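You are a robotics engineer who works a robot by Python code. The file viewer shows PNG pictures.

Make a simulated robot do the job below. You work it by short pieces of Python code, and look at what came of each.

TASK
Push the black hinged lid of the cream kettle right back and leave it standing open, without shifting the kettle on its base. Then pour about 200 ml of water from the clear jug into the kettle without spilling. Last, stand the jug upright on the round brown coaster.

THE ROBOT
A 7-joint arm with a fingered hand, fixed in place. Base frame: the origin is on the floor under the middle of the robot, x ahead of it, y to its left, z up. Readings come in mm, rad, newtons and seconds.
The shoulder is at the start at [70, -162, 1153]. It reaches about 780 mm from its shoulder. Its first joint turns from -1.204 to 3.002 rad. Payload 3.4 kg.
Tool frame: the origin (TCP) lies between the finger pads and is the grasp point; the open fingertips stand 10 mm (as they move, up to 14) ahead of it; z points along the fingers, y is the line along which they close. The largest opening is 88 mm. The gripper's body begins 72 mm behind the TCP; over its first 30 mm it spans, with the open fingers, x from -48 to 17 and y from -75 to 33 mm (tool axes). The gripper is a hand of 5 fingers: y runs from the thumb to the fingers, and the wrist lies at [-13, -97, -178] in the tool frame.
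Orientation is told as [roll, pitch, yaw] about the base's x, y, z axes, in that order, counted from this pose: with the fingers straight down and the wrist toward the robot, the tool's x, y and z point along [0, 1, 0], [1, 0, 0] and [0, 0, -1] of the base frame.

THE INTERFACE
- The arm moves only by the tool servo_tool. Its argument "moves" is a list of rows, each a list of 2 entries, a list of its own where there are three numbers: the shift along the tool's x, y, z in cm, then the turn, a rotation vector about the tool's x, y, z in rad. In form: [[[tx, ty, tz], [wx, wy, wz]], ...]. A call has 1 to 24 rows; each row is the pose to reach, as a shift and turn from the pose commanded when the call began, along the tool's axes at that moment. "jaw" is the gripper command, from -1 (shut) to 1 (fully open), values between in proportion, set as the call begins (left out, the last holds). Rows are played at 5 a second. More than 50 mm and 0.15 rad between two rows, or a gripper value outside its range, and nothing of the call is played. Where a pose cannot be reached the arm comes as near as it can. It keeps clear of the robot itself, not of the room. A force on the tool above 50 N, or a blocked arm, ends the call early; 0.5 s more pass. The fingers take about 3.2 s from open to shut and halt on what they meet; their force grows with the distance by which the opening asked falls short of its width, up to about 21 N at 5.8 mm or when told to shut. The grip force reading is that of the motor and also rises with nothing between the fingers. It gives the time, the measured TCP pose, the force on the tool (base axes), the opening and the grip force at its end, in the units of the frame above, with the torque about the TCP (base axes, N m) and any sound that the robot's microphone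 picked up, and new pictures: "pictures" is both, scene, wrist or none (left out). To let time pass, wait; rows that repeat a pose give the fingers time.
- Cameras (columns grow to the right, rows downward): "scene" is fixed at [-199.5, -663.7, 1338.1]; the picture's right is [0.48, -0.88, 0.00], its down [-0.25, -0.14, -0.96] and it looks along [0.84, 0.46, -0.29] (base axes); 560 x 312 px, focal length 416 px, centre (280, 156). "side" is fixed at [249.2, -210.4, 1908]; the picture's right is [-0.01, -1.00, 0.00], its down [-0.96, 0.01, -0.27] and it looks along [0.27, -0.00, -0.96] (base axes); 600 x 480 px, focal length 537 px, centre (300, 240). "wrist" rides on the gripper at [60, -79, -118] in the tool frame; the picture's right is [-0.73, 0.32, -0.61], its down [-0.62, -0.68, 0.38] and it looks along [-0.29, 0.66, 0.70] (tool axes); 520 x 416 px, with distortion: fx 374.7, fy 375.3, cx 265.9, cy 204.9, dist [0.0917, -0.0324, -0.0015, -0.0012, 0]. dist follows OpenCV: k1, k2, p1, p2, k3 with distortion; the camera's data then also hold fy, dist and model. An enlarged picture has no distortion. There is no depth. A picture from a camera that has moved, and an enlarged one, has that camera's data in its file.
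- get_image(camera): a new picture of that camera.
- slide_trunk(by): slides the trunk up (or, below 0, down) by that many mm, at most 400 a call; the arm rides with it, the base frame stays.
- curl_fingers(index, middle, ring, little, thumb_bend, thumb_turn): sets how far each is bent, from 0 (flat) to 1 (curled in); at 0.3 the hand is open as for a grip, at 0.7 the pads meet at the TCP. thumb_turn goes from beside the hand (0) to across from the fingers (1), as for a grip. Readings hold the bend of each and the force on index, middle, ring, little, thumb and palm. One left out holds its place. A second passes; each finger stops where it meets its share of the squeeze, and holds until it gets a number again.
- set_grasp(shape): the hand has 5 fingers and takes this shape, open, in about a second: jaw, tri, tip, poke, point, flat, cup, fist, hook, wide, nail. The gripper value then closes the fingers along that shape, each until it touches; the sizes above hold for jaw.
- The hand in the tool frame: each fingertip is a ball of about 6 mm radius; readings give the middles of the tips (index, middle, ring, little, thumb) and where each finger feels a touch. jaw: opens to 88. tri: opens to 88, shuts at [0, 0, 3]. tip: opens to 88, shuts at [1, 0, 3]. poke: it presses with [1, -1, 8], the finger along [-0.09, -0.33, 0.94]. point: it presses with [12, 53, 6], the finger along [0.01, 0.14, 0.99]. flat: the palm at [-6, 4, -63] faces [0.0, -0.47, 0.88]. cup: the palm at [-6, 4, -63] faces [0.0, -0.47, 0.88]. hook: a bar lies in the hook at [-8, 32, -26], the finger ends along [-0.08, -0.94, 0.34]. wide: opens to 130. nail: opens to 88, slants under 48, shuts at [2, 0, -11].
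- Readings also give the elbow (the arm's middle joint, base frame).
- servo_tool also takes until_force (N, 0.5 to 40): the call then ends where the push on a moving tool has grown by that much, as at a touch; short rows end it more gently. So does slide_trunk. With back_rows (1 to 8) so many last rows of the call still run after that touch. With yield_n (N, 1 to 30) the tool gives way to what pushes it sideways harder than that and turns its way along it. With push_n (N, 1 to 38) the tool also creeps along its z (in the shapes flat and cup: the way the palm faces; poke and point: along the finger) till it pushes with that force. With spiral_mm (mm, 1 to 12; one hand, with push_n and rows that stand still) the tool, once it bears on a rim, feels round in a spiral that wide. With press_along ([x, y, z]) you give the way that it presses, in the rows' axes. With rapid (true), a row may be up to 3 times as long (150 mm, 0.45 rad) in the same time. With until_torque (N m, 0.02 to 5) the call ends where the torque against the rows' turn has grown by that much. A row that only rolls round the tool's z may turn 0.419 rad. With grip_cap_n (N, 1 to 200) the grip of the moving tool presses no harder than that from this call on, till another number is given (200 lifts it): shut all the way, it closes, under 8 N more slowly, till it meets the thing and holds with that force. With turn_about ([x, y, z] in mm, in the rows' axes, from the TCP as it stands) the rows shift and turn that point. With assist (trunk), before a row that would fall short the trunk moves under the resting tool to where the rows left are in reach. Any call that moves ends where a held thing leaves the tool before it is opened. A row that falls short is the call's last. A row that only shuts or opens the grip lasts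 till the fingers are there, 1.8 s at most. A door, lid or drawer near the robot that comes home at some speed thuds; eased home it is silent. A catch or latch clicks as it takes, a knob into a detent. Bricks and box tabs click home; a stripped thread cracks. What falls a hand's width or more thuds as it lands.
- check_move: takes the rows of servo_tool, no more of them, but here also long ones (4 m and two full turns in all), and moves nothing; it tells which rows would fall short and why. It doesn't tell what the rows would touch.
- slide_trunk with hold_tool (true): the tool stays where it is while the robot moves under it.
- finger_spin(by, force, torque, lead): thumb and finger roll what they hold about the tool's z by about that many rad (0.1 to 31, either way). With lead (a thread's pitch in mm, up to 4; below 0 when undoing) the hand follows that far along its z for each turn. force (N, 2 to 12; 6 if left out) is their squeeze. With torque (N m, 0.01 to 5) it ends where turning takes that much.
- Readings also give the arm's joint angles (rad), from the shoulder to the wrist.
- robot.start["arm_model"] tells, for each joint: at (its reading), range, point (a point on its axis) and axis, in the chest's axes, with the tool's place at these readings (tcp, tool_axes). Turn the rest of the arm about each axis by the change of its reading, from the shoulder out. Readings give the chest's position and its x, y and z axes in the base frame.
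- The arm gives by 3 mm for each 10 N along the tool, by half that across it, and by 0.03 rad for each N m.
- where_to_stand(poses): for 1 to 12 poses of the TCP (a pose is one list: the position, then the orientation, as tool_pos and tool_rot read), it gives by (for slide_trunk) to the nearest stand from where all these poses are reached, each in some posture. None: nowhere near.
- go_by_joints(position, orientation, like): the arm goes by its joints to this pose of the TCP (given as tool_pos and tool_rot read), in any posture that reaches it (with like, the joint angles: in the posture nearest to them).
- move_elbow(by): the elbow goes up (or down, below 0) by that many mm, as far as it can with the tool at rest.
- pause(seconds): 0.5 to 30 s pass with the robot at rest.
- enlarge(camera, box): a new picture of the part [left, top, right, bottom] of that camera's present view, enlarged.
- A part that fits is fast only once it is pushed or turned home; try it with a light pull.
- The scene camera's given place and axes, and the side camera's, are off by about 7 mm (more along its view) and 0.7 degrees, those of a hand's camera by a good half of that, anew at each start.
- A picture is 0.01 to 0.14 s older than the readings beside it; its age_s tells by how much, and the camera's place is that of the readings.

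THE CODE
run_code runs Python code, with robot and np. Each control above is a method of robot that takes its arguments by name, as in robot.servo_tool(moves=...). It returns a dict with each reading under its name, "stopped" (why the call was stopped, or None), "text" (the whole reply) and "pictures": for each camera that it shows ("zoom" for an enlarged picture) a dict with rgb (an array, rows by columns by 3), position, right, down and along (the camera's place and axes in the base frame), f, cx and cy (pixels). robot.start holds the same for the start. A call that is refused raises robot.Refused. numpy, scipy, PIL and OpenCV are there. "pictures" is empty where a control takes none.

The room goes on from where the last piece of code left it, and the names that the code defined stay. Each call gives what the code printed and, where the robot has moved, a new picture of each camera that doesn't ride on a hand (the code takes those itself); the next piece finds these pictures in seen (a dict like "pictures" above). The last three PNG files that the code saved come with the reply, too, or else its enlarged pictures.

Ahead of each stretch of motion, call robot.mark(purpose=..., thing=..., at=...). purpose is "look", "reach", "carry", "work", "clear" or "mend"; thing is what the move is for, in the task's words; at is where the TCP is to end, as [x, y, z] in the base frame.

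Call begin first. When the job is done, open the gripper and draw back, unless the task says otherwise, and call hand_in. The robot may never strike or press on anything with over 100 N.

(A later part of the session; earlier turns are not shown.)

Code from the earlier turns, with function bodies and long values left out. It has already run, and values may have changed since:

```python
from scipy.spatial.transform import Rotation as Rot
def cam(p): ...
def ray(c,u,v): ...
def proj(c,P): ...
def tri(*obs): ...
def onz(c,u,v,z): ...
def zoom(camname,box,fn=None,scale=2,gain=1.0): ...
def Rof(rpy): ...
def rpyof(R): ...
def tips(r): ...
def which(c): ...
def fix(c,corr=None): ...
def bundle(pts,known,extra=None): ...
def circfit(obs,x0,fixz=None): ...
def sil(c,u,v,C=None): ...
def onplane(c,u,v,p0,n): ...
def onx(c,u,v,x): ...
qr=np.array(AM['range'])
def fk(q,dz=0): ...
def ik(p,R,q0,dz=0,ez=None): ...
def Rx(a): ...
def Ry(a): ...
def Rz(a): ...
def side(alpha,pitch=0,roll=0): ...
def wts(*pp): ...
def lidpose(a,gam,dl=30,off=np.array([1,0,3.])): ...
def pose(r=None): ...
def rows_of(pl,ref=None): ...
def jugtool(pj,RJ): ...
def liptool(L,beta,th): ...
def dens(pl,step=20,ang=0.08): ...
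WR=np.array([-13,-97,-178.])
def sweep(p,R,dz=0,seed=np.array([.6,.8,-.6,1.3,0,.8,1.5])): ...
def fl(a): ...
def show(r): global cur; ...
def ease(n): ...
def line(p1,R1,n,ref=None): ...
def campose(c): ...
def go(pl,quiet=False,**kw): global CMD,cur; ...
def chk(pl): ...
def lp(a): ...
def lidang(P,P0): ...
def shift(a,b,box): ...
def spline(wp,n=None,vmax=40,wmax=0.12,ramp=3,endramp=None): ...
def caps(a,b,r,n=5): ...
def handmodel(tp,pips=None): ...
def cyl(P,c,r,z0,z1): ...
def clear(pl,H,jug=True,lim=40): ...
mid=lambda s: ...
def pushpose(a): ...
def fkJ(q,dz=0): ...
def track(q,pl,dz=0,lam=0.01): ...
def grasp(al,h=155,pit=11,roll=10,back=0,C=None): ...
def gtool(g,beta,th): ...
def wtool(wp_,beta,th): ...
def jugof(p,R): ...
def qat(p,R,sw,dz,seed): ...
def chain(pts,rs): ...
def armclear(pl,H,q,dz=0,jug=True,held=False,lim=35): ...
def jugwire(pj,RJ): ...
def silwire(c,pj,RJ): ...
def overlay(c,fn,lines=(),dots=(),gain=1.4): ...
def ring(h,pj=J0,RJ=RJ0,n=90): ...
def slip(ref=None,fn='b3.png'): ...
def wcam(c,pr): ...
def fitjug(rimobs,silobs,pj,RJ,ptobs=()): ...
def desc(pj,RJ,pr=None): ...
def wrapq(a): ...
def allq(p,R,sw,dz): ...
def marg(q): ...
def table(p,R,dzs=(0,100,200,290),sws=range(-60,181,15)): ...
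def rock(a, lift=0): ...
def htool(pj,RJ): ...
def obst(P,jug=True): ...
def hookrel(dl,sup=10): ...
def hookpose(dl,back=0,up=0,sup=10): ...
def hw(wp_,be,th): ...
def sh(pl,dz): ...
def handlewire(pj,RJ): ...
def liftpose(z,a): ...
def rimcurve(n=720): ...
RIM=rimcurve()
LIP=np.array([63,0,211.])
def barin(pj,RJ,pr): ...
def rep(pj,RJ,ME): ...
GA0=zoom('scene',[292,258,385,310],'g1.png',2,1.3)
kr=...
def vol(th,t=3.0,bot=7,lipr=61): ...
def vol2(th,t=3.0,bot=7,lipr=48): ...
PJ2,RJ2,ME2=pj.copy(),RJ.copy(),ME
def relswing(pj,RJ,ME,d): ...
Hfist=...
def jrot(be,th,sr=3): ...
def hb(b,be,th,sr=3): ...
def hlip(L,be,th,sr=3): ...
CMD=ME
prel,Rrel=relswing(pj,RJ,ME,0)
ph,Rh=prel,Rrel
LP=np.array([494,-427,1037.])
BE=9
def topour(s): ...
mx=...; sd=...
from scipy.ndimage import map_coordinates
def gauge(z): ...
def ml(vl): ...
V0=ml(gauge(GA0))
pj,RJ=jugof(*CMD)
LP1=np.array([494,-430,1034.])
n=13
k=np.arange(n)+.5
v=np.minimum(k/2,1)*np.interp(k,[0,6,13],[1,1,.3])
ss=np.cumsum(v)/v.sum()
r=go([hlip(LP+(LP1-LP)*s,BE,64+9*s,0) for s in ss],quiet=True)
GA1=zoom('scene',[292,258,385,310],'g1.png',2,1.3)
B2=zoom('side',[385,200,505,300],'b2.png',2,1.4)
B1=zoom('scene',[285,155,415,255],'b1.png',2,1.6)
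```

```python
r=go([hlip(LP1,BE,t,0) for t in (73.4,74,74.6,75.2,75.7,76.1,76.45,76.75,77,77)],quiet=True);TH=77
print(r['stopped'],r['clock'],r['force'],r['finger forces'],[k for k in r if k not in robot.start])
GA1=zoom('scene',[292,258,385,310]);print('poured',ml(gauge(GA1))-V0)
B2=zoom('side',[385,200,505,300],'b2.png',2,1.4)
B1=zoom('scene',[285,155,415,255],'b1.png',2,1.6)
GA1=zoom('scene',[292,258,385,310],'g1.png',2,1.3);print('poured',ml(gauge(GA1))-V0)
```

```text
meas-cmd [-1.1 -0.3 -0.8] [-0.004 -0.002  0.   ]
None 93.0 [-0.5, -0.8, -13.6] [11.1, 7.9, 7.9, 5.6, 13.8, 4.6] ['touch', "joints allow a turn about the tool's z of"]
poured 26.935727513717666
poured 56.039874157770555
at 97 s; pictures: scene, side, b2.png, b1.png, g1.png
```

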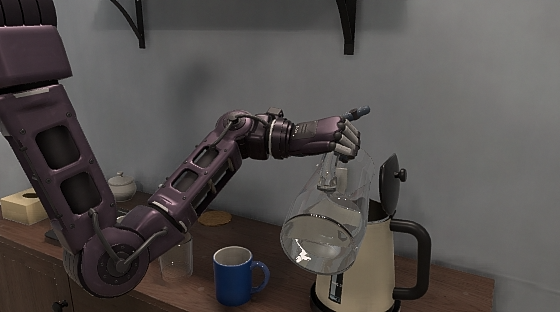

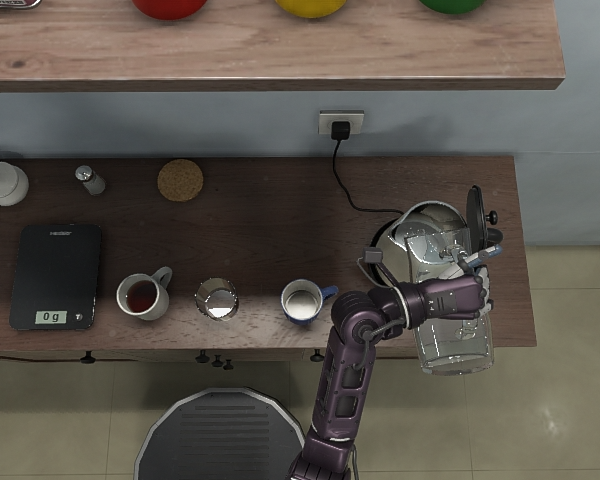

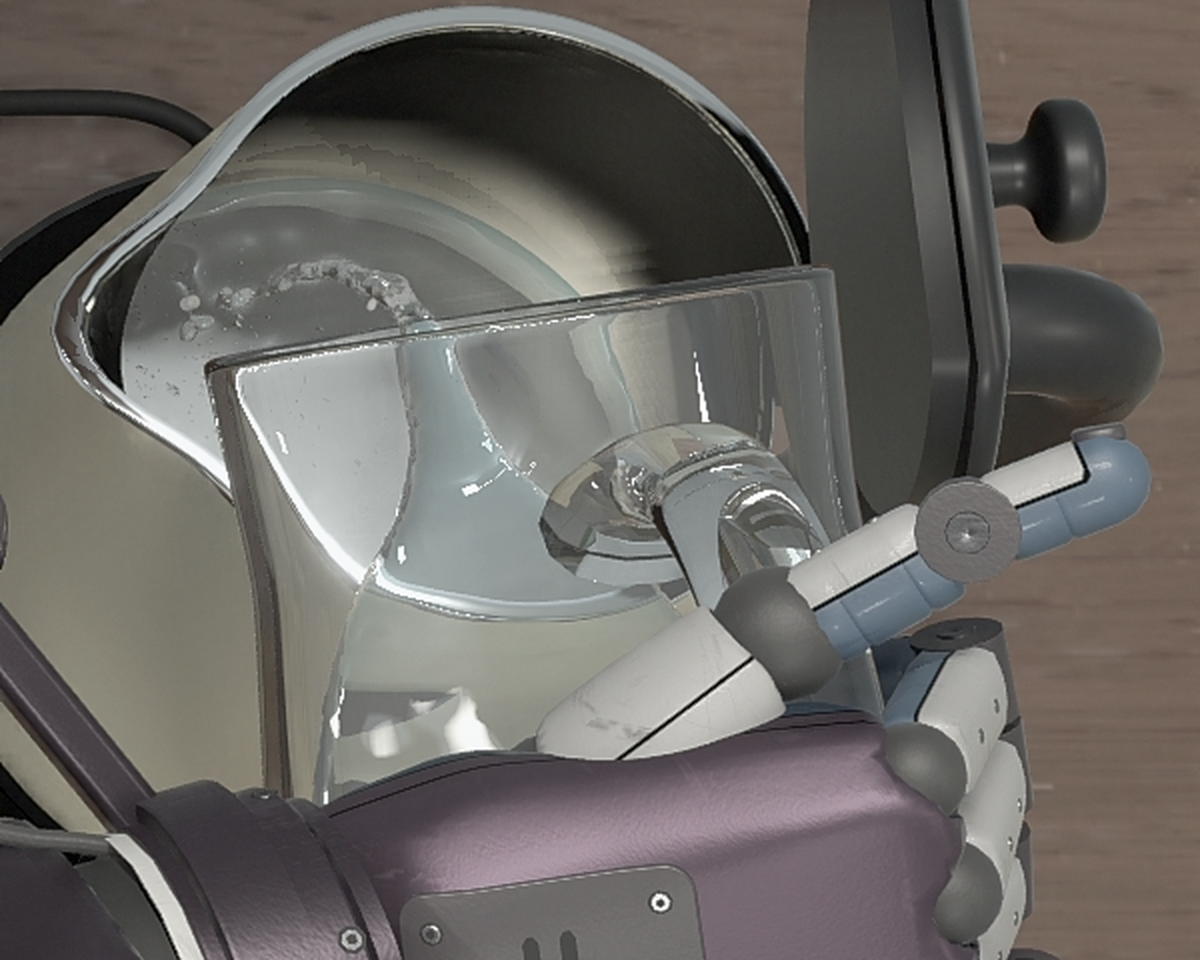

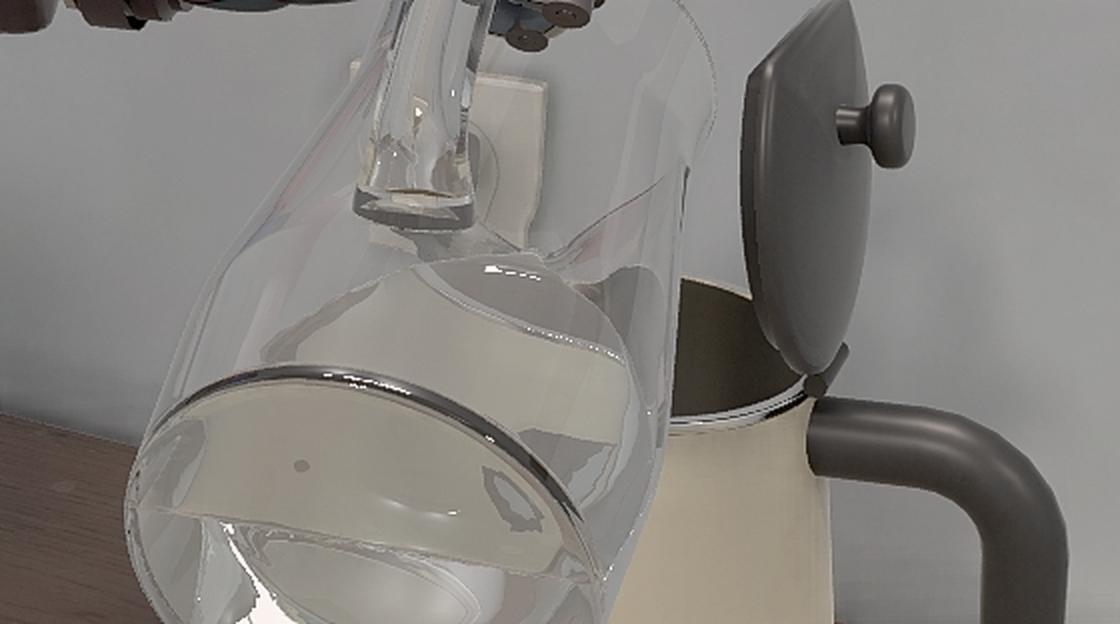

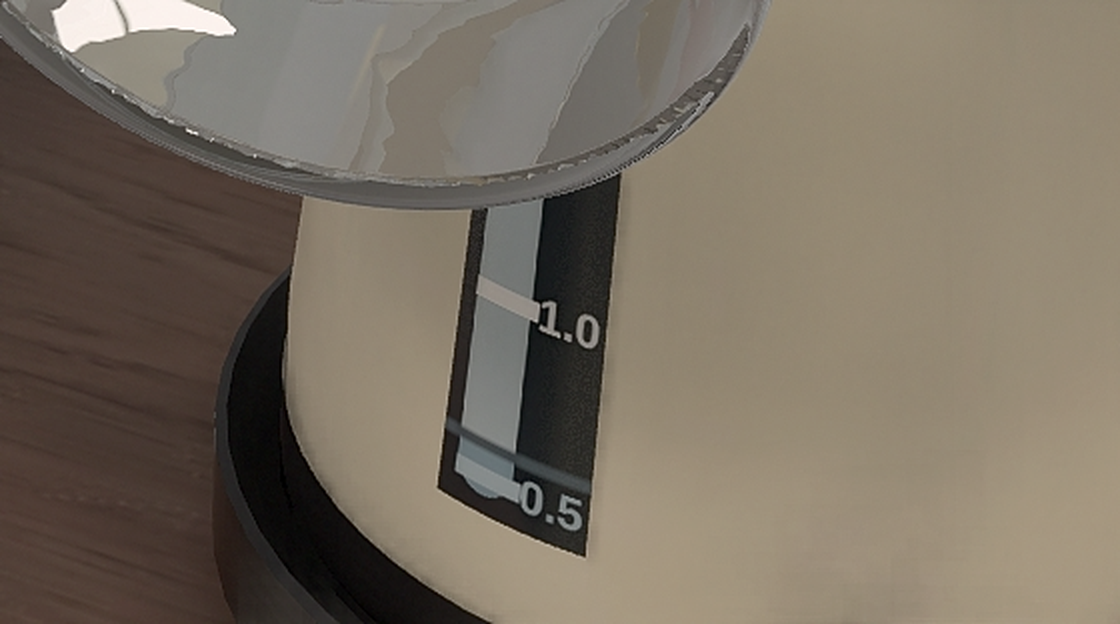

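```python
log=[];t_est=98.0
backrows=lambda th:[hlip(LP1,BE,th-d,0) for d in (1.2,3.2,5.6,8,10,11.4,12)]
for it in range(22):
    if TH<80.9:
        d=min(0.9,81-TH)
        r=robot.servo_tool(moves=rows_of([hlip(LP1,BE,TH+d*s,0) for s in (1/3,2/3,1)],CMD));TH+=d;CMD=hlip(LP1,BE,TH,0);cur=r
        t_est=r['clock']+0.4
        if r['stopped']: print(r['stopped']);break
    else:
        t_est+=0.6
    V=ml(gauge(zoom('scene',[292,258,385,310])))-V0
    rate=(V-log[-1][2])/(t_est-log[-1][0]) if log else 10
    log.append((round(t_est,1),round(TH,1),round(V,1),round(rate,1)))
    if V+max(rate,0)*1.15>=197: break
r=go(backrows(TH),quiet=True);TH-=12
print(log)
r=robot.pause(seconds=2.0);show(r)
GA1=zoom('scene',[292,258,385,310],'g1.png',2,1.3);print('poured',ml(gauge(GA1))-V0,'by weight',(r['mean force'][2]+13.1)/9.81*1000)
B2=zoom('side',[360,180,540,360],'b2.png',2,1.4)
```

```text
meas-cmd [-1.2 -2.  -0.5] [0.002 0.002 0.002]
[(100.9, 77.9, np.float64(80.1), 10), (102.6, 78.8, np.float64(91.5), np.float64(6.7)), (104.3, 79.7, np.float64(110.1), np.float64(10.9)), (106.3, 80.6, np.float64(132.8), np.float64(11.4)), (108.2, 81.0, np.float64(151.3), np.float64(9.7)), (108.8, 81.0, np.float64(155.1), np.float64(6.4)), (109.4, 81.0, np.float64(155.1), np.float64(-0.0)), (110.0, 81.0, np.float64(155.1), np.float64(0.1)), (110.6, 81.0, np.float64(171.9), np.float64(28.0))]
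stopped None
clock 115.2
tool_pos [402.9, -484.2, 1135.3]
tool_rot [0.933, -0.642, -1.992]
force [0.6, -0.4, -11.6]
wrist_torque [-0.36, -0.6, -0.02]
opening 1.9
grip_force 20.7
finger forces [11.9, 7.7, 6.9, 4.8, 12.3, 6.1]
fingertips [[5.8, -8.1, -49.2], [-9.0, -4.5, -53.3], [-22.2, -5.5, -53.9], [-37.4, -1.3, -50.0], [42.2, 40.7, -35.1]]
bend [1.0, 1.0, 1.0, 0.92, 0.75, 0.12]
joint angles [-0.033, 0.211, 0.344, 2.061, -1.049, -1.15, 1.689]
elbow [86.3, -239.6, 1049.8]
chest position [1.9, -3.7, 1351.4]
** mean force [-0.03, 0.05, -11.37]
** touch [[8.2, -5.3, -51.6], [-8.0, -2.1, -55.2], [-23.4, -1.9, -56.5], [-37.0, 0.5, -51.6], [19.3, -1.0, -56.4]]
poured 171.83644137536442 by weight 176.35066258919474
at 115 s; pictures: scene, side, g1.png, b2.png
```

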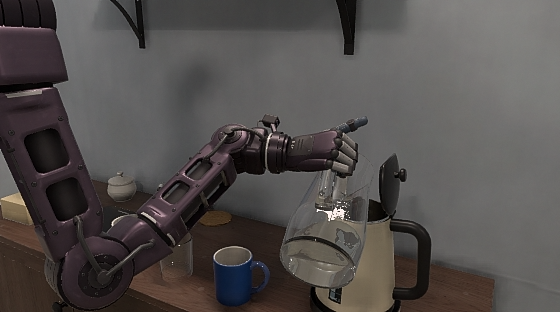

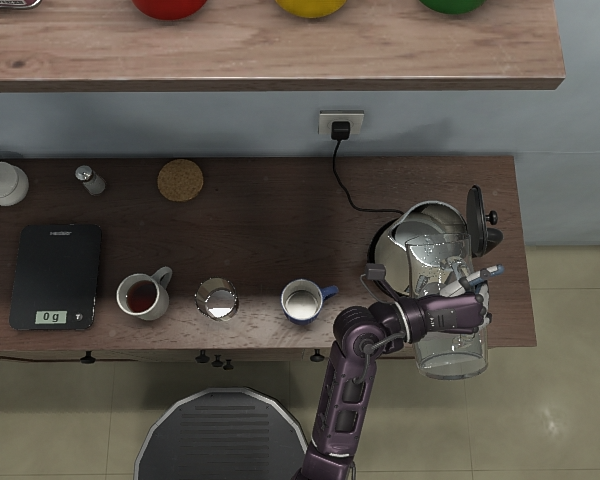

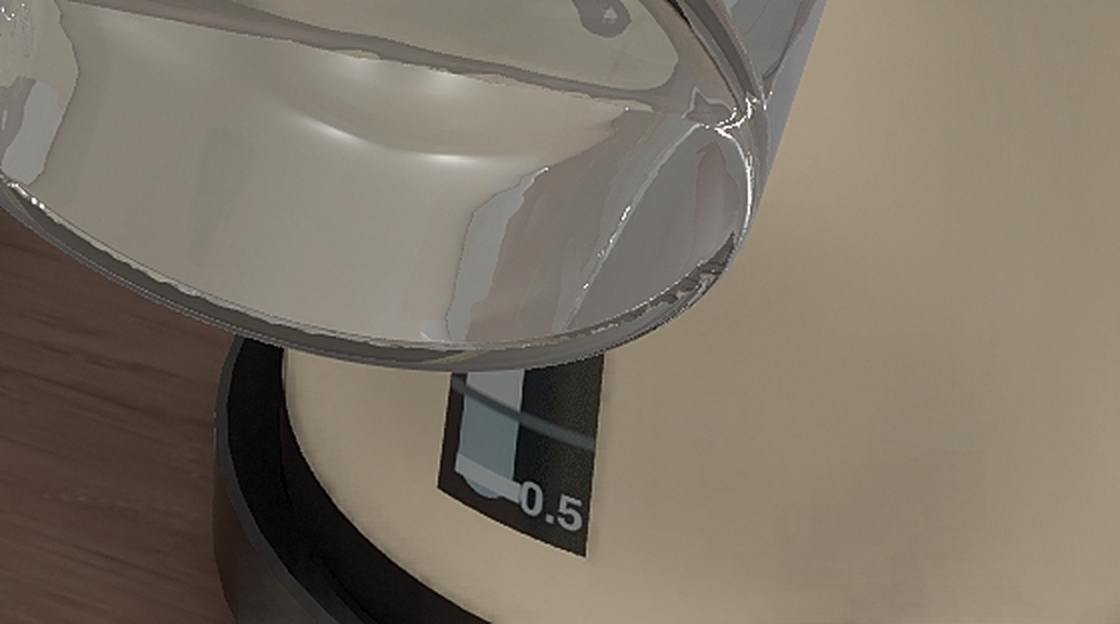

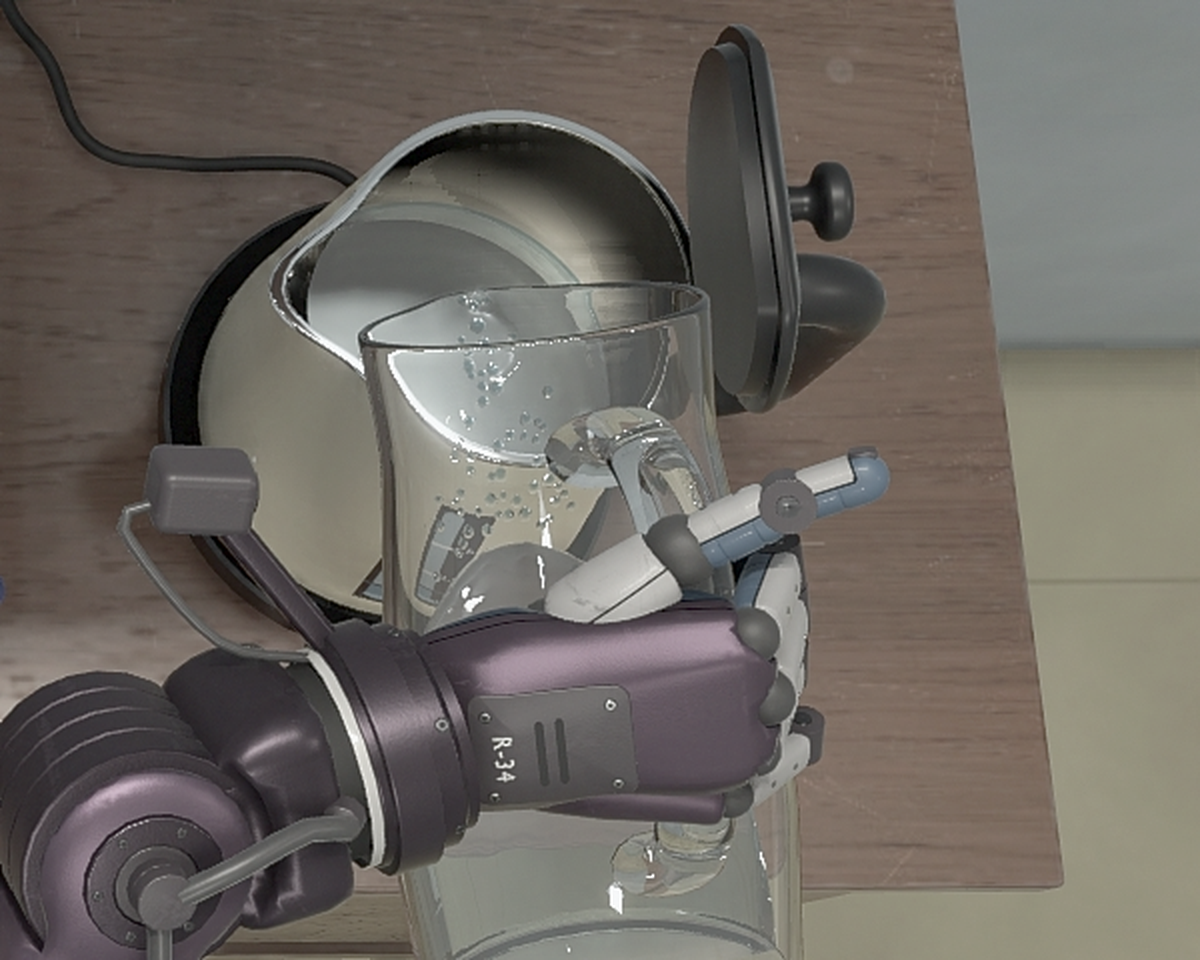

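```python
ths=[70,72,74.4,76.6,78.4,79.8,80.9,81.7,82.3,82.6]+[82.6]*6+[81.4,79.4,77,74.6,72.6,71.4,71]
r=go([hlip(LP1,BE,t,0) for t in ths],quiet=True);TH=71;print(r['stopped'],r['clock'])
r=robot.pause(seconds=1.5);show(r)
GA1=zoom('scene',[292,258,385,310],'g1.png',2,1.3);print('poured',ml(gauge(GA1))-V0,'by weight',(r['mean force'][2]+13.1)/9.81*1000)
```

```text
meas-cmd [-1.2 -1.5  0. ] [-0.005 -0.002  0.007]
None 120.1
stopped None
clock 122.0
tool_pos [406.8, -483.0, 1139.0]
tool_rot [0.903, -0.666, -1.969]
force [0.3, -0.1, -10.0]
wrist_torque [-0.36, -0.58, -0.01]
opening 1.9
grip_force 21.4
finger forces [11.7, 7.6, 7.0, 4.8, 12.7, 5.8]
fingertips [[6.1, -8.0, -49.7], [-9.0, -4.5, -53.3], [-22.2, -5.5, -53.9], [-37.4, -1.3, -50.0], [42.2, 40.7, -35.1]]
bend [1.0, 1.0, 1.0, 0.92, 0.75, 0.12]
joint angles [-0.01, 0.194, 0.356, 2.061, -1.051, -1.133, 1.627]
elbow [95.7, -233.2, 1049.8]
chest position [1.9, -3.6, 1351.2]
** mean force [-0.2, 0.2, -11.09]
** touch [[6.5, -4.2, -50.9], [-7.8, -1.7, -55.4], [-22.5, -2.5, -55.9], [-37.5, 1.2, -51.4], [19.2, -1.2, -57.3]]
poured 196.4025477805044 by weight 204.89296636085624
at 122 s; pictures: scene, side, g1.png
```

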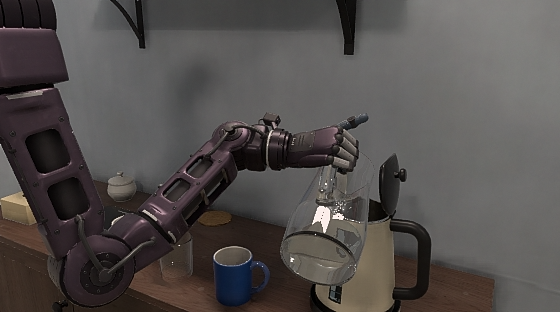

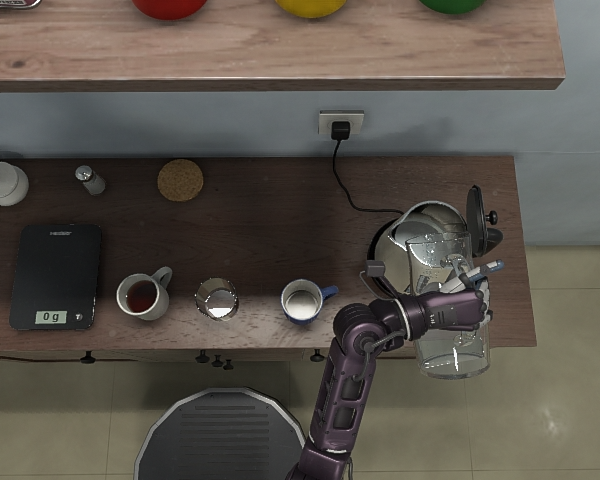

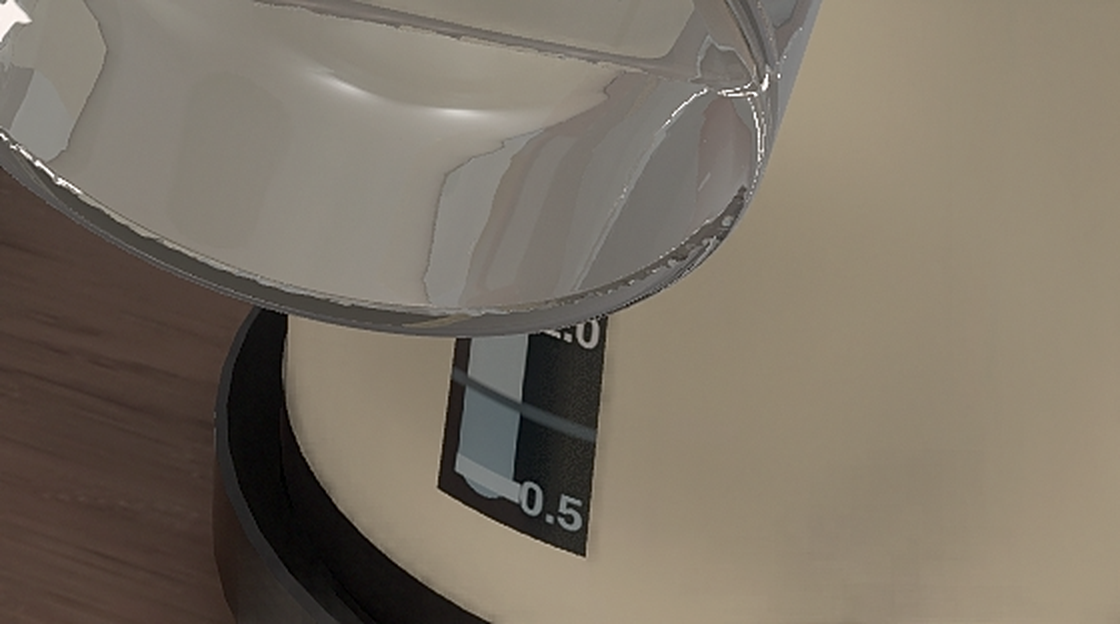

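```python
def relmix(s):
    a=relswing(PJ2,RJ2,ME2,-2)
    return ph+(a[0]-ph)*s,Rh@Rot.from_rotvec(Rot.from_matrix(Rh.T@a[1]).as_rotvec()*s).as_matrix()
pu,Ru=relmix(0.9)
def ujug(pj,A,th=0):
    RJ=Rz(A)@Ry(th);return np.array(pj,float)+RJ@pu,RJ@Ru
A_=86
above=ujug([672,40,972],A_,1);final=ujug([688,41.6,803.5],A_)
for name,midp in (('a',[hb([560,-235,1215],92,36,4)]),('b',[hb([570,-225,1200],102,36,4)])):
    c1=spline([CMD,hlip([486,-420,1095],14,56,2),hb([440,-355,1228],45,44,4)]+midp,n=24,vmax=28,wmax=.11,ramp=4,endramp=2)
    c2=spline([c1[-1],hb([625,-125,1135],94,20,4),above],vmax=20,wmax=.06,ramp=2,endramp=5)
    print(name,len(c1),len(c2))
    armclear(c1[1::3]+c2[1::2]+[above],Hfist,cur['joint angles'],dz=200,jug=False,held=True,lim=40)
    q2=track(cur['joint angles'],c1+c2,200)[-1][0]
    armclear([final],Hfist,q2,dz=50,jug=False,held=True,lim=40)
    print(chk(c1[2::3]+c2[1::2]+[above]+sh([final],-150))['text'])
table(*final,dzs=(0,50))
```

```text
a 24 18
0 [ 402. -484. 1145.] [-0.02  0.2   0.38  2.08 -1.01 -1.12  1.65] [  90. -233. 1051.] 0  JUG{'lid': 6, 'knob': 34, 'kettle': 27}
1 [ 383. -489. 1171.] [-0.1   0.21  0.49  2.21 -0.82 -1.05  1.74] [  65. -239. 1052.] 0  JUG{'lid': 19}
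2 [ 409. -449. 1200.] [-0.1   0.23  0.45  2.31 -0.64 -1.01  1.77] [  66. -243. 1053.] 0 
3 [ 456. -396. 1214.] [-0.03  0.25  0.33  2.31 -0.55 -1.01  1.73] [  89. -247. 1055.] 0  JUG{'kettle': 36}
4 [ 502. -342. 1221.] [ 0.06  0.29  0.2   2.27 -0.45 -0.99  1.69] [ 115. -255. 1060.] 0  JUG{'kettle': 34}
5 [ 543. -284. 1224.] [ 0.13  0.36  0.09  2.2  -0.25 -0.91  1.68] [ 136. -271. 1070.] 0 
6 [ 572. -232. 1221.] [ 0.19  0.46 -0.02  2.09  0.   -0.73  1.68] [ 150. -299. 1086.] 0 
7 [ 591. -188. 1215.] [ 0.28  0.59 -0.17  1.94  0.26 -0.51  1.66] [ 168. -329. 1111.] 0 
8 [ 601. -169. 1205.] [ 0.31  0.54 -0.21  1.88  0.26 -0.47  1.66] [ 177. -315. 1105.] 0 
9 [ 617. -139. 1186.] [ 0.34  0.43 -0.25  1.78  0.22 -0.41  1.65] [ 189. -284. 1094.] 0 
10 [ 634. -109. 1168.] [ 0.37  0.32 -0.27  1.66  0.2  -0.33  1.65] [ 202. -252. 1087.] 0 
11 [ 653.  -79. 1151.] [ 0.4   0.19 -0.27  1.51  0.16 -0.23  1.65] [ 214. -212. 1083.] 0 
12 [ 671.  -58. 1140.] [ 0.43  0.03 -0.19  1.37  0.1  -0.15  1.65] [ 223. -165. 1083.] 0 
13 [ 684.  -45. 1135.] [ 0.45 -0.12 -0.07  1.26  0.04 -0.07  1.63] [ 230. -123. 1090.] 0 
14 [ 697.  -35. 1132.] [ 0.5  -0.24  0.06  1.15 -0.    0.02  1.6 ] [ 238.  -88. 1103.] 0  JUG{'wall': 33}
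15 [ 704.  -30. 1131.] [ 0.54 -0.31  0.15  1.07 -0.02  0.08  1.57] [ 246.  -70. 1114.] 0  JUG{'wall': 23}
16 [ 707.  -28. 1131.] [ 0.56 -0.33  0.18  1.04 -0.02  0.1   1.56] [ 249.  -65. 1118.] 0  JUG{'wall': 19}
17 [ 707.  -28. 1131.] [ 0.56 -0.33  0.18  1.04 -0.02  0.1   1.56] [ 249.  -65. 1118.] 0  JUG{'wall': 19}
0 [723. -29. 961.] [ 0.65 -0.29  0.2   0.8   0.    0.25  1.58] [272. -77. 983.] 0  hand{'glass': 36, 'wall': 28} arm{'glass': -3} JUG{'wall': 3, 'table': 6}
would fall short: row 15, 16, 17, 18, 19 (row 15: the arm would meet the robot's body; short by 4.0 mm and 0.035 rad; another posture of the arm reaches the last pose; with assist the robot looks for a place from which the rows are in reach)
fingertips at the last pose, as now bent (base frame): [[676.0, -54.0, 1104.0], [677.0, -52.0, 1088.0], [677.0, -48.0, 1076.0], [685.0, -43.0, 1062.0], [715.0, -95.0, 1131.0]]
b 24 17
0 [ 402. -484. 1145.] [-0.02  0.2   0.38  2.08 -1.01 -1.12  1.65] [  89. -233. 1051.] 0  JUG{'lid': 6, 'knob': 34, 'kettle': 27}
1 [ 383. -488. 1174.] [-0.11  0.21  0.49  2.22 -0.8  -1.04  1.75] [  63. -239. 1052.] 0  JUG{'lid': 22}
2 [ 417. -441. 1204.] [-0.09  0.23  0.43  2.31 -0.63 -1.01  1.76] [  70. -243. 1053.] 0 
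3 [ 467. -383. 1216.] [-0.    0.26  0.29  2.31 -0.53 -1.01  1.72] [  96. -248. 1056.] 0  JUG{'kettle': 33}
4 [ 516. -323. 1222.] [ 0.08  0.31  0.16  2.25 -0.39 -0.97  1.69] [ 122. -260. 1063.] 0  JUG{'kettle': 37}
5 [ 555. -263. 1220.] [ 0.14  0.41  0.05  2.16 -0.13 -0.84  1.68] [ 139. -287. 1077.] 0 
6 [ 578. -214. 1211.] [ 0.21  0.57 -0.09  2.01  0.17 -0.6   1.67] [ 151. -325. 1102.] 0 
7 [ 592. -173. 1201.] [ 0.35  0.75 -0.35  1.83  0.47 -0.29  1.63] [ 175. -364. 1143.] 0 
8 [ 603. -154. 1191.] [ 0.38  0.67 -0.38  1.78  0.45 -0.28  1.62] [ 186. -345. 1131.] 0 
9 [ 622. -124. 1174.] [ 0.38  0.48 -0.34  1.69  0.36 -0.29  1.61] [ 198. -295. 1104.] 0 
10 [ 642.  -94. 1158.] [ 0.39  0.29 -0.29  1.58  0.27 -0.26  1.6 ] [ 209. -242. 1087.] 0 
11 [ 662.  -69. 1145.] [ 0.41  0.1  -0.22  1.45  0.18 -0.2   1.59] [ 218. -187. 1081.] 0 
12 [ 677.  -52. 1138.] [ 0.43 -0.05 -0.11  1.33  0.11 -0.12  1.58] [ 225. -141. 1085.] 0 
13 [ 691.  -41. 1134.] [ 0.47 -0.19  0.    1.21  0.06 -0.03  1.56] [ 233. -103. 1095.] 0 
14 [ 701.  -32. 1132.] [ 0.52 -0.28  0.11  1.1   0.04  0.05  1.53] [ 242.  -78. 1109.] 0  JUG{'wall': 27}
15 [ 706.  -28. 1131.] [ 0.55 -0.32  0.16  1.04  0.03  0.1   1.52] [ 248.  -67. 1117.] 0  JUG{'wall': 20}
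16 [ 707.  -28. 1131.] [ 0.56 -0.33  0.17  1.04  0.03  0.1   1.52] [ 249.  -66. 1118.] 0  JUG{'wall': 19}
0 [723. -29. 961.] [ 0.65 -0.29  0.17  0.8   0.06  0.25  1.55] [272. -79. 982.] 0  hand{'glass': 36, 'wall': 28} arm{'glass': -3} JUG{'wall': 3, 'table': 6}
would fall short: row 15, 16, 17, 18 (row 15: the arm would meet the robot's body; short by 11.0 mm and 0.07 rad; another posture of the arm reaches the last pose; with assist the robot looks for a place from which the rows are in reach)
fingertips at the last pose, as now bent (base frame): [[676.0, -54.0, 1104.0], [677.0, -52.0, 1088.0], [677.0, -48.0, 1076.0], [685.0, -43.0, 1062.0], [715.0, -95.0, 1131.0]]
    dz 0 -30:0.02 -15:0.14 0:0.26 15:0.37 30:0.48 45:0.56 60:0.62 75:0.53 90:0.43 105:0.36 120:0.30 135:0.12
    dz 50 -30:0.07 -15:0.16 0:0.25 15:0.34 30:0.42 45:0.49 60:0.53 75:0.56 90:0.48 105:0.41 120:0.36 135:0.11
at 122 s; pictures: scene, side
```

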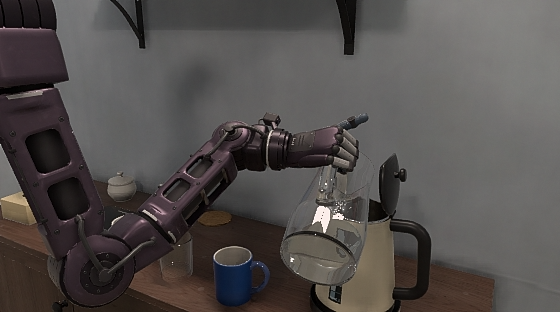

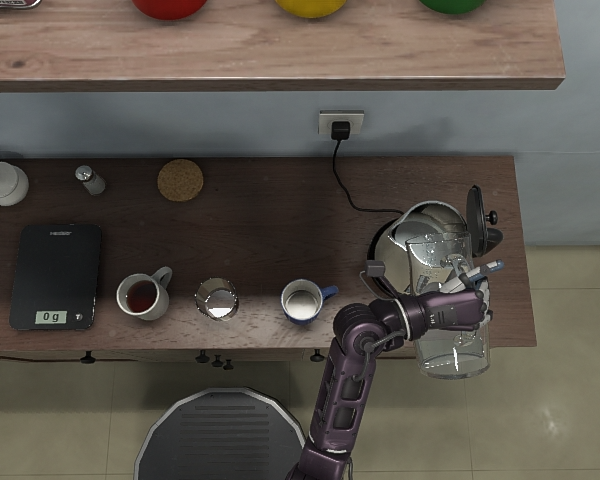

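```python
import inspect
from PIL import Image
for c in ('side','scene','wrist'):
    r=robot.get_image(camera=c);im=Image.fromarray(r['pictures'][c]['rgb']);im=im.resize((im.width*2,im.height*2),Image.LANCZOS);im.save(f'now_{c}.png')
print('pu',pu.round(1),'Ru',Ru.round(3)); print('prel',prel.round(1),Rrel.round(3))
print(qr)
above=ujug([672,40,972],86,1);final=ujug([688,41.6,803.5],86)
for n_,P_ in (('above',above),('final',final)):
    print(n_,P_[0].round(),rpyof(P_[1]),(P_[0]+P_[1]@WR).round());table(*P_,dzs=(-100,0,50,100,150,200))
```

```text
pu [-68.  -39.7 157.5] Ru [[-0.362 -0.711  0.603]
 [ 0.068 -0.665 -0.743]
 [ 0.93  -0.229  0.289]]
prel [-66.8 -37.4 156.9] [[-0.329 -0.717  0.614]
 [ 0.077 -0.669 -0.739]
 [ 0.941 -0.196  0.275]]
[[-1.152  2.967]
 [-0.401  2.566]
 [-2.566  2.566]
 [ 0.035  2.513]
 [-2.862  2.862]
 [-1.414  1.414]
 [-3.002  3.002]]
above [ 707.  -28. 1131.] [ 1.86   0.218 -0.891] [ 509.  -49. 1090.]
    dz -100 -15:0.03 0:0.20 15:0.36 30:0.40 45:0.18 90:0.19 105:0.33 120:0.35 135:0.23 150:0.01
    dz 0 -15:0.07 0:0.23 15:0.39 30:0.22 45:0.17 60:0.12 75:0.15 90:0.31 105:0.27 120:0.25 135:0.18
    dz 50 -15:0.09 0:0.25 15:0.34 30:0.34 45:0.31 60:0.25 75:0.26 90:0.32 105:0.26 120:0.22 135:0.16
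    dz 100 -15:0.11 0:0.26 15:0.40 30:0.52 45:0.47 60:0.40 75:0.37 90:0.33 105:0.26 120:0.21 135:0.14
    dz 150 -15:0.13 0:0.27 15:0.40 30:0.51 45:0.61 60:0.56 75:0.46 90:0.36 105:0.28 120:0.22 135:0.12
    dz 200 -30:0.03 -15:0.15 0:0.27 15:0.38 30:0.48 45:0.56 60:0.61 75:0.50 90:0.40 105:0.31 120:0.25 135:0.11
final [723. -29. 961.] [ 1.872  0.231 -0.888] [525. -49. 920.]
    dz -100 -15:0.10 0:0.25 15:0.39 30:0.43 45:0.39 60:0.33 75:0.35 90:0.38 105:0.32 120:0.28 135:0.16
    dz 0 -30:0.02 -15:0.14 0:0.26 15:0.37 30:0.48 45:0.56 60:0.62 75:0.53 90:0.43 105:0.36 120:0.30 135:0.12
    dz 50 -30:0.07 -15:0.16 0:0.25 15:0.34 30:0.42 45:0.49 60:0.53 75:0.56 90:0.48 105:0.41 120:0.36 135:0.11
    dz 100 
    dz 150 
    dz 200 
at 122 s; pictures: now_side.png, now_scene.png, now_wrist.png
```

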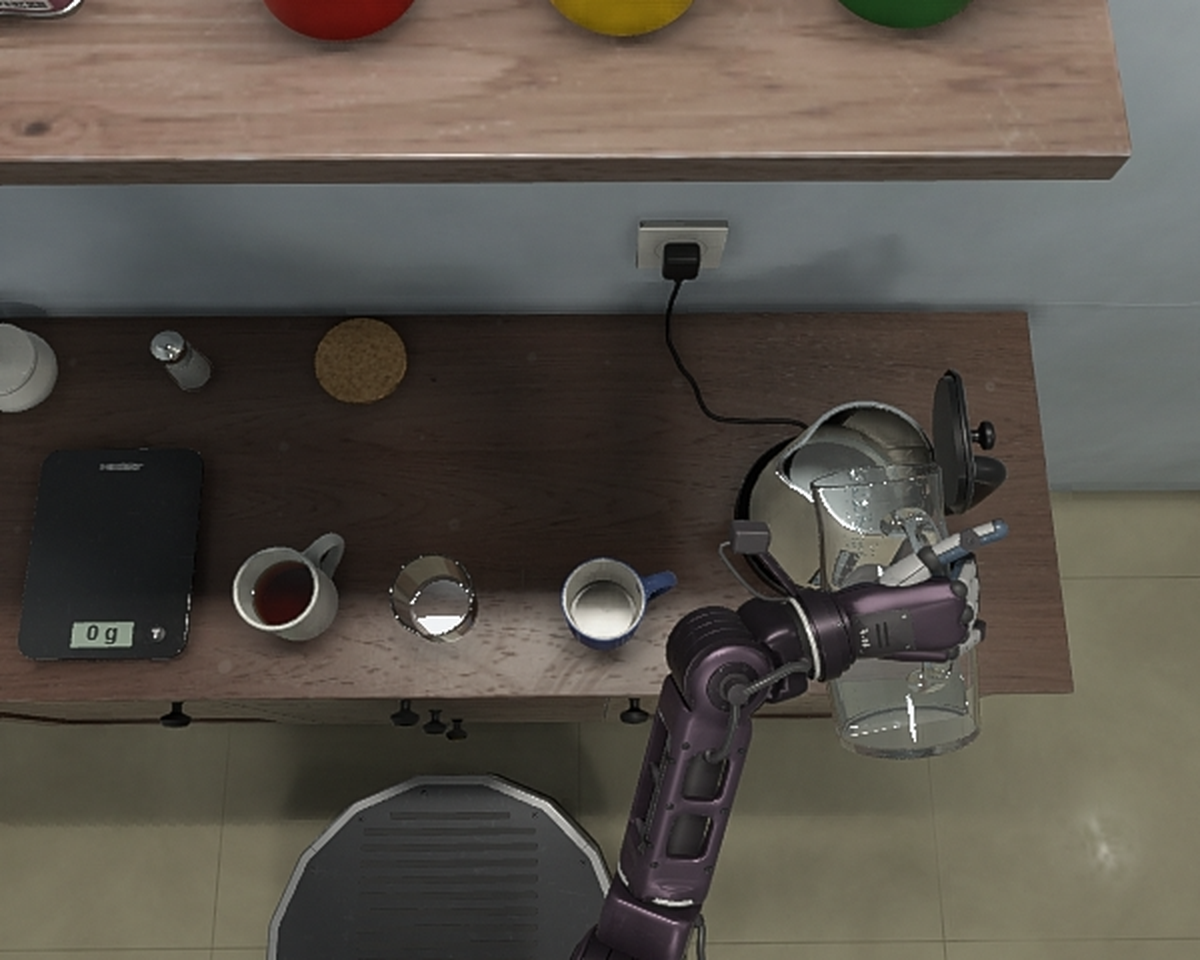

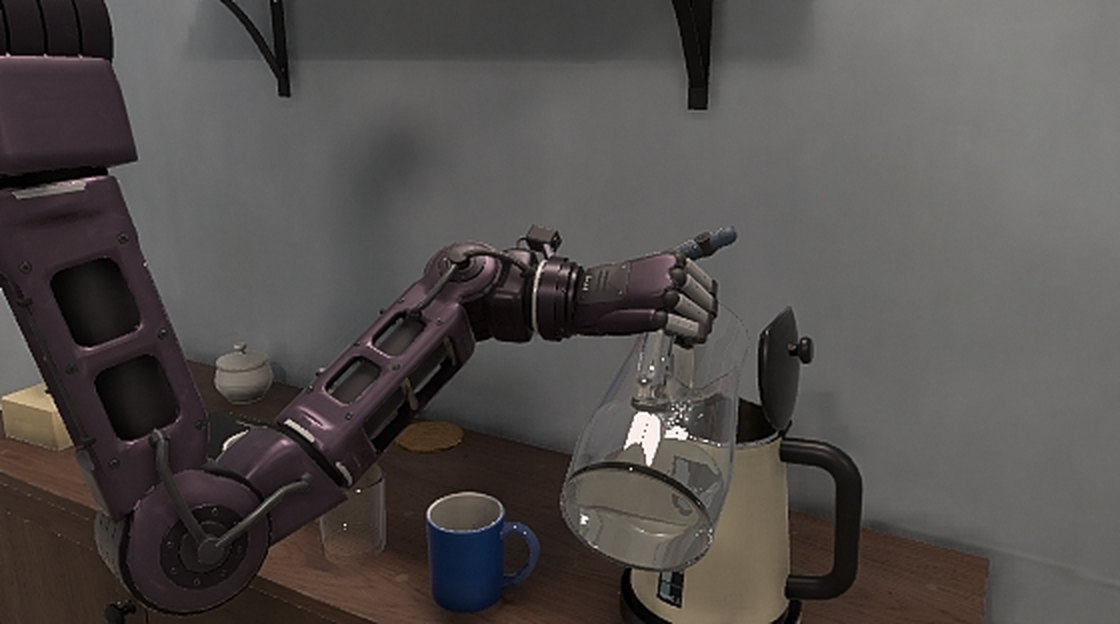

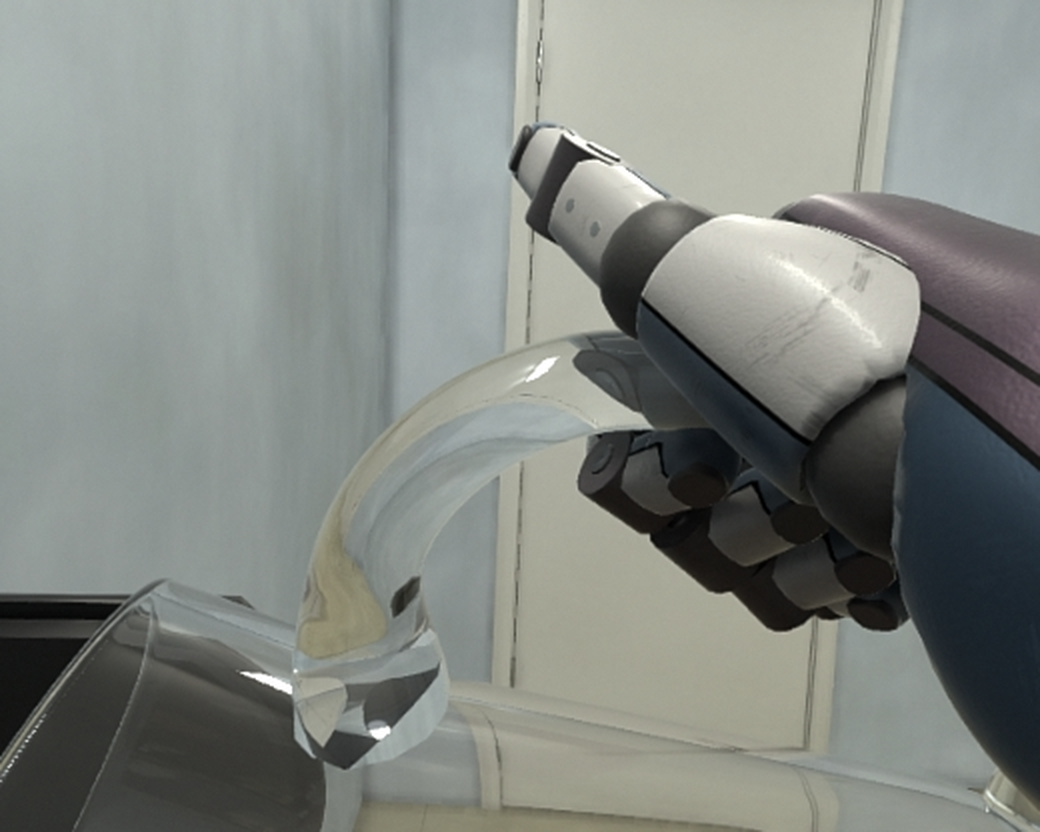

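```python
wps={'now':CMD,'w1':hlip([486,-420,1095],14,56,2),'w2':hb([440,-355,1228],45,44,4),'w3':hb([560,-235,1215],92,36,4),'w4':hb([625,-125,1135],94,20,4),'above':above,'final':final}
for n_,P_ in wps.items():
    print(n_,P_[0].round(),'wrist',(P_[0]+P_[1]@WR).round())
    dz=200 if n_!='final' else 30
    for sw in (0,15,30,45,60,75,90,105):
        s=''
        for q,E in allq(*P_,sw,dz):
            if marg(q)>-0.1: s+=f'  {q.round(2)} m{marg(q):.2f}'
            E_=E
        print('   ',sw,E_.round(),s)
```

```text
now [ 408. -482. 1139.] wrist [ 326. -297. 1159.]
    0 [ 116. -186. 1047.]   [ 0.07  0.04  0.48  2.04  2.05  0.96 -1.62] m0.44  [ 0.07  0.04  0.48  2.04 -1.09 -0.96  1.52] m0.44
    15 [  93. -239. 1053.]   [-0.01  0.22  0.33  2.04  2.1   1.17 -1.49] m0.25  [-0.01  0.22  0.33  2.04 -1.04 -1.17  1.65] m0.25
    30 [  78. -293. 1072.]   [-0.07  0.42  0.19  2.04  2.17  1.37 -1.36] m0.05  [-0.07  0.42  0.19  2.04 -0.97 -1.37  1.79] m0.05
    45 [  74. -344. 1102.] 
    60 [  80. -387. 1140.] 
    75 [  97. -421. 1185.] 
    90 [ 122. -443. 1234.] 
    105 [ 154. -452. 1282.] 
w1 [ 383. -489. 1171.] wrist [ 279. -315. 1183.]
    0 [  99. -183. 1044.]   [ 0.02  0.01  0.63  2.21  2.37  0.85 -1.63] m0.30  [ 0.02  0.01  0.63  2.21 -0.78 -0.85  1.51] m0.30
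    15 [  66. -235. 1051.]   [-0.1   0.2   0.5   2.21  2.32  1.03 -1.41] m0.30  [-0.1   0.2   0.5   2.21 -0.82 -1.03  1.73] m0.30
    30 [  43. -289. 1071.]   [-0.19  0.39  0.37  2.21  2.33  1.21 -1.23] m0.20  [-0.19  0.39  0.37  2.21 -0.81 -1.21  1.92] m0.20
    45 [  30. -341. 1103.]   [-0.27  0.6   0.26  2.21  2.36  1.39 -1.05] m0.02  [-0.27  0.6   0.26  2.21 -0.78 -1.39  2.1 ] m0.02
    60 [  30. -387. 1144.] 
    75 [  41. -425. 1192.] 
    90 [  63. -452. 1243.] 
    105 [  95. -465. 1295.] 
w2 [ 499. -345. 1221.] wrist [ 317. -254. 1224.]
    0 [ 134. -185. 1050.]   [ 0.12  0.05  0.36  2.28  2.8   0.88 -1.77] m0.06  [ 0.12  0.05  0.36  2.28 -0.34 -0.88  1.37] m0.24
    15 [ 115. -245. 1057.]   [ 0.06  0.26  0.22  2.28  2.7   0.98 -1.48] m0.16  [ 0.06  0.26  0.22  2.28 -0.44 -0.98  1.66] m0.24
    30 [ 104. -304. 1079.]   [ 0.02  0.47  0.09  2.28  2.64  1.09 -1.22] m0.22  [ 0.02  0.47  0.09  2.28 -0.5  -1.09  1.92] m0.24
    45 [ 102. -357. 1114.]   [ 0.02  0.69 -0.05  2.28  2.62  1.22 -0.99] m0.20  [ 0.02  0.69 -0.05  2.28 -0.53 -1.22  2.16] m0.20
    60 [ 109. -401. 1159.]   [ 0.06  0.91 -0.22  2.28  2.62  1.34 -0.76] m0.07  [ 0.06  0.91 -0.22  2.28 -0.52 -1.34  2.38] m0.07
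    75 [ 125. -432. 1212.]   [ 0.2   1.11 -0.49  2.28  2.66  1.46 -0.53] m-0.05  [ 0.2   1.11 -0.49  2.28 -0.48 -1.46  2.61] m-0.05
    90 [ 147. -450. 1268.] 
    105 [ 176. -452. 1325.] 
w3 [ 593. -184. 1215.] wrist [ 403. -255. 1209.]
    0 [ 190. -195. 1068.]   [ 0.31  0.09  0.26  1.93 -2.45  0.8  -2.39] m0.41  [ 0.31  0.09  0.26  1.93  0.69 -0.8   0.76] m0.49
    15 [ 177. -249. 1075.]   [ 0.27  0.28  0.1   1.93 -2.53  0.66 -2.11] m0.34  [ 0.27  0.28  0.1   1.93  0.61 -0.66  1.03] m0.59
    30 [ 171. -302. 1095.]   [ 0.27  0.48 -0.07  1.93 -2.69  0.54 -1.76] m0.17  [ 0.27  0.48 -0.07  1.93  0.45 -0.54  1.38] m0.59
    45 [ 171. -348. 1127.]   [ 0.31  0.67 -0.27  1.93  0.17 -0.47  1.84] m0.59
    60 [ 178. -386. 1168.]   [ 0.41  0.86 -0.51  1.93 -0.16 -0.47  2.35] m0.59
    75 [ 192. -412. 1216.]   [ 0.62  1.01 -0.85  1.93  2.7   0.53 -0.33] m0.16  [ 0.62  1.01 -0.85  1.93 -0.44 -0.54  2.81] m0.19
    90 [ 210. -424. 1267.]   [ 0.98  1.1  -1.34  1.93  2.53  0.65  0.03] m0.33
    105 [ 233. -423. 1318.]   [ 1.42  1.09 -1.9   1.93  2.45  0.79  0.3 ] m0.41  [ 1.42  1.09 -1.9   1.93 -0.69 -0.79 -2.84] m0.16
w4 [ 656.  -75. 1148.] wrist [ 468. -149. 1125.]
    0 [ 211. -157. 1076.]   [ 0.38 -0.01 -0.03  1.49 -2.46  0.31 -2.24] m0.39  [ 0.38 -0.01 -0.03  1.49  0.68 -0.31  0.91] m0.39
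    15 [ 215. -201. 1081.]   [ 0.4   0.15 -0.24  1.49 -2.92  0.22 -1.58] m-0.05  [ 0.4   0.15 -0.24  1.49  0.22 -0.22  1.57] m0.55
    30 [ 225. -242. 1096.]   [ 0.46  0.3  -0.45  1.49  2.72  0.24 -0.73] m0.14  [ 0.46  0.3  -0.45  1.49 -0.42 -0.24  2.41] m0.59
    45 [ 239. -277. 1119.]   [ 0.55  0.44 -0.69  1.49  2.38  0.35 -0.19] m0.48  [ 0.55  0.44 -0.69  1.49 -0.76 -0.35  2.95] m0.05
    60 [ 257. -303. 1150.]   [ 0.69  0.55 -0.96  1.49  2.27  0.49  0.13] m0.59  [ 0.69  0.55 -0.96  1.49 -0.87 -0.49 -3.01] m-0.01
    75 [ 278. -320. 1186.]   [ 0.86  0.62 -1.27  1.49  2.26  0.64  0.36] m0.60  [ 0.86  0.62 -1.27  1.49 -0.88 -0.64 -2.79] m0.22
    90 [ 300. -325. 1224.]   [ 1.07  0.65 -1.59  1.49  2.29  0.79  0.54] m0.57  [ 1.07  0.65 -1.59  1.49 -0.85 -0.79 -2.6 ] m0.41
    105 [ 322. -318. 1263.]   [ 1.26  0.62 -1.91  1.49  2.36  0.93  0.72] m0.49  [ 1.26  0.62 -1.91  1.49 -0.78 -0.93 -2.42] m0.49
above [ 707.  -28. 1131.] wrist [ 509.  -49. 1090.]
    0 [ 255. -114. 1109.]   [ 0.56 -0.14 -0.21  1.03  1.36  0.27  0.54] m0.27  [ 0.56 -0.14 -0.21  1.03 -1.78 -0.27 -2.6 ] m0.27
    15 [ 265. -142. 1112.]   [ 0.6  -0.02 -0.44  1.03  1.61  0.41  0.51] m0.38  [ 0.6  -0.02 -0.44  1.03 -1.53 -0.41 -2.63] m0.37
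    30 [ 277. -168. 1122.]   [ 0.66  0.08 -0.68  1.03  1.8   0.55  0.55] m0.48  [ 0.66  0.08 -0.68  1.03 -1.34 -0.55 -2.59] m0.41
    45 [ 292. -188. 1138.]   [ 0.75  0.16 -0.92  1.03  1.96  0.68  0.62] m0.56  [ 0.75  0.16 -0.92  1.03 -1.18 -0.68 -2.52] m0.48
    60 [ 308. -203. 1158.]   [ 0.85  0.22 -1.17  1.03  2.11  0.8   0.71] m0.61  [ 0.85  0.22 -1.17  1.03 -1.03 -0.8  -2.43] m0.58
    75 [ 324. -211. 1182.]   [ 0.97  0.25 -1.44  1.03  2.27  0.92  0.82] m0.50  [ 0.97  0.25 -1.44  1.03 -0.88 -0.92 -2.32] m0.50
    90 [ 340. -211. 1208.]   [ 1.09  0.25 -1.7   1.03  2.42  1.02  0.94] m0.40  [ 1.09  0.25 -1.7   1.03 -0.72 -1.02 -2.2 ] m0.40
    105 [ 353. -203. 1234.]   [ 1.21  0.22 -1.96  1.03  2.58  1.1   1.07] m0.28  [ 1.21  0.22 -1.96  1.03 -0.56 -1.1  -2.07] m0.31
final [723. -29. 961.] wrist [525. -49. 920.]
    0 [ 272. -111.  953.]   [ 0.63 -0.14 -0.19  0.91  1.16  0.28  0.76] m0.26  [ 0.63 -0.14 -0.19  0.91 -1.98 -0.28 -2.38] m0.26
    15 [ 280. -136.  956.]   [ 0.66 -0.04 -0.43  0.91  1.48  0.4   0.67] m0.36  [ 0.66 -0.04 -0.43  0.91 -1.66 -0.4  -2.47] m0.36
    30 [ 290. -158.  964.]   [ 0.72  0.05 -0.67  0.91  1.71  0.52  0.68] m0.45  [ 0.72  0.05 -0.67  0.91 -1.44 -0.52 -2.46] m0.45
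    45 [ 302. -176.  978.]   [ 0.79  0.12 -0.92  0.91  1.89  0.64  0.73] m0.52  [ 0.79  0.12 -0.92  0.91 -1.25 -0.64 -2.41] m0.52
    60 [ 316. -189.  996.]   [ 0.89  0.17 -1.17  0.91  2.07  0.76  0.81] m0.57  [ 0.89  0.17 -1.17  0.91 -1.08 -0.76 -2.34] m0.57
    75 [ 330. -195. 1016.]   [ 0.99  0.2  -1.43  0.91  2.23  0.86  0.9 ] m0.55  [ 0.99  0.2  -1.43  0.91 -0.91 -0.86 -2.24] m0.55
    90 [ 343. -196. 1039.]   [ 1.1   0.2  -1.69  0.91  2.4   0.95  1.01] m0.46  [ 1.1   0.2  -1.69  0.91 -0.74 -0.95 -2.14] m0.46
    105 [ 354. -189. 1061.]   [ 1.2   0.18 -1.95  0.91  2.56  1.03  1.12] m0.30  [ 1.2   0.18 -1.95  0.91 -0.58 -1.03 -2.02] m0.38
at 122 s; pictures: none, as the robot has not moved
```

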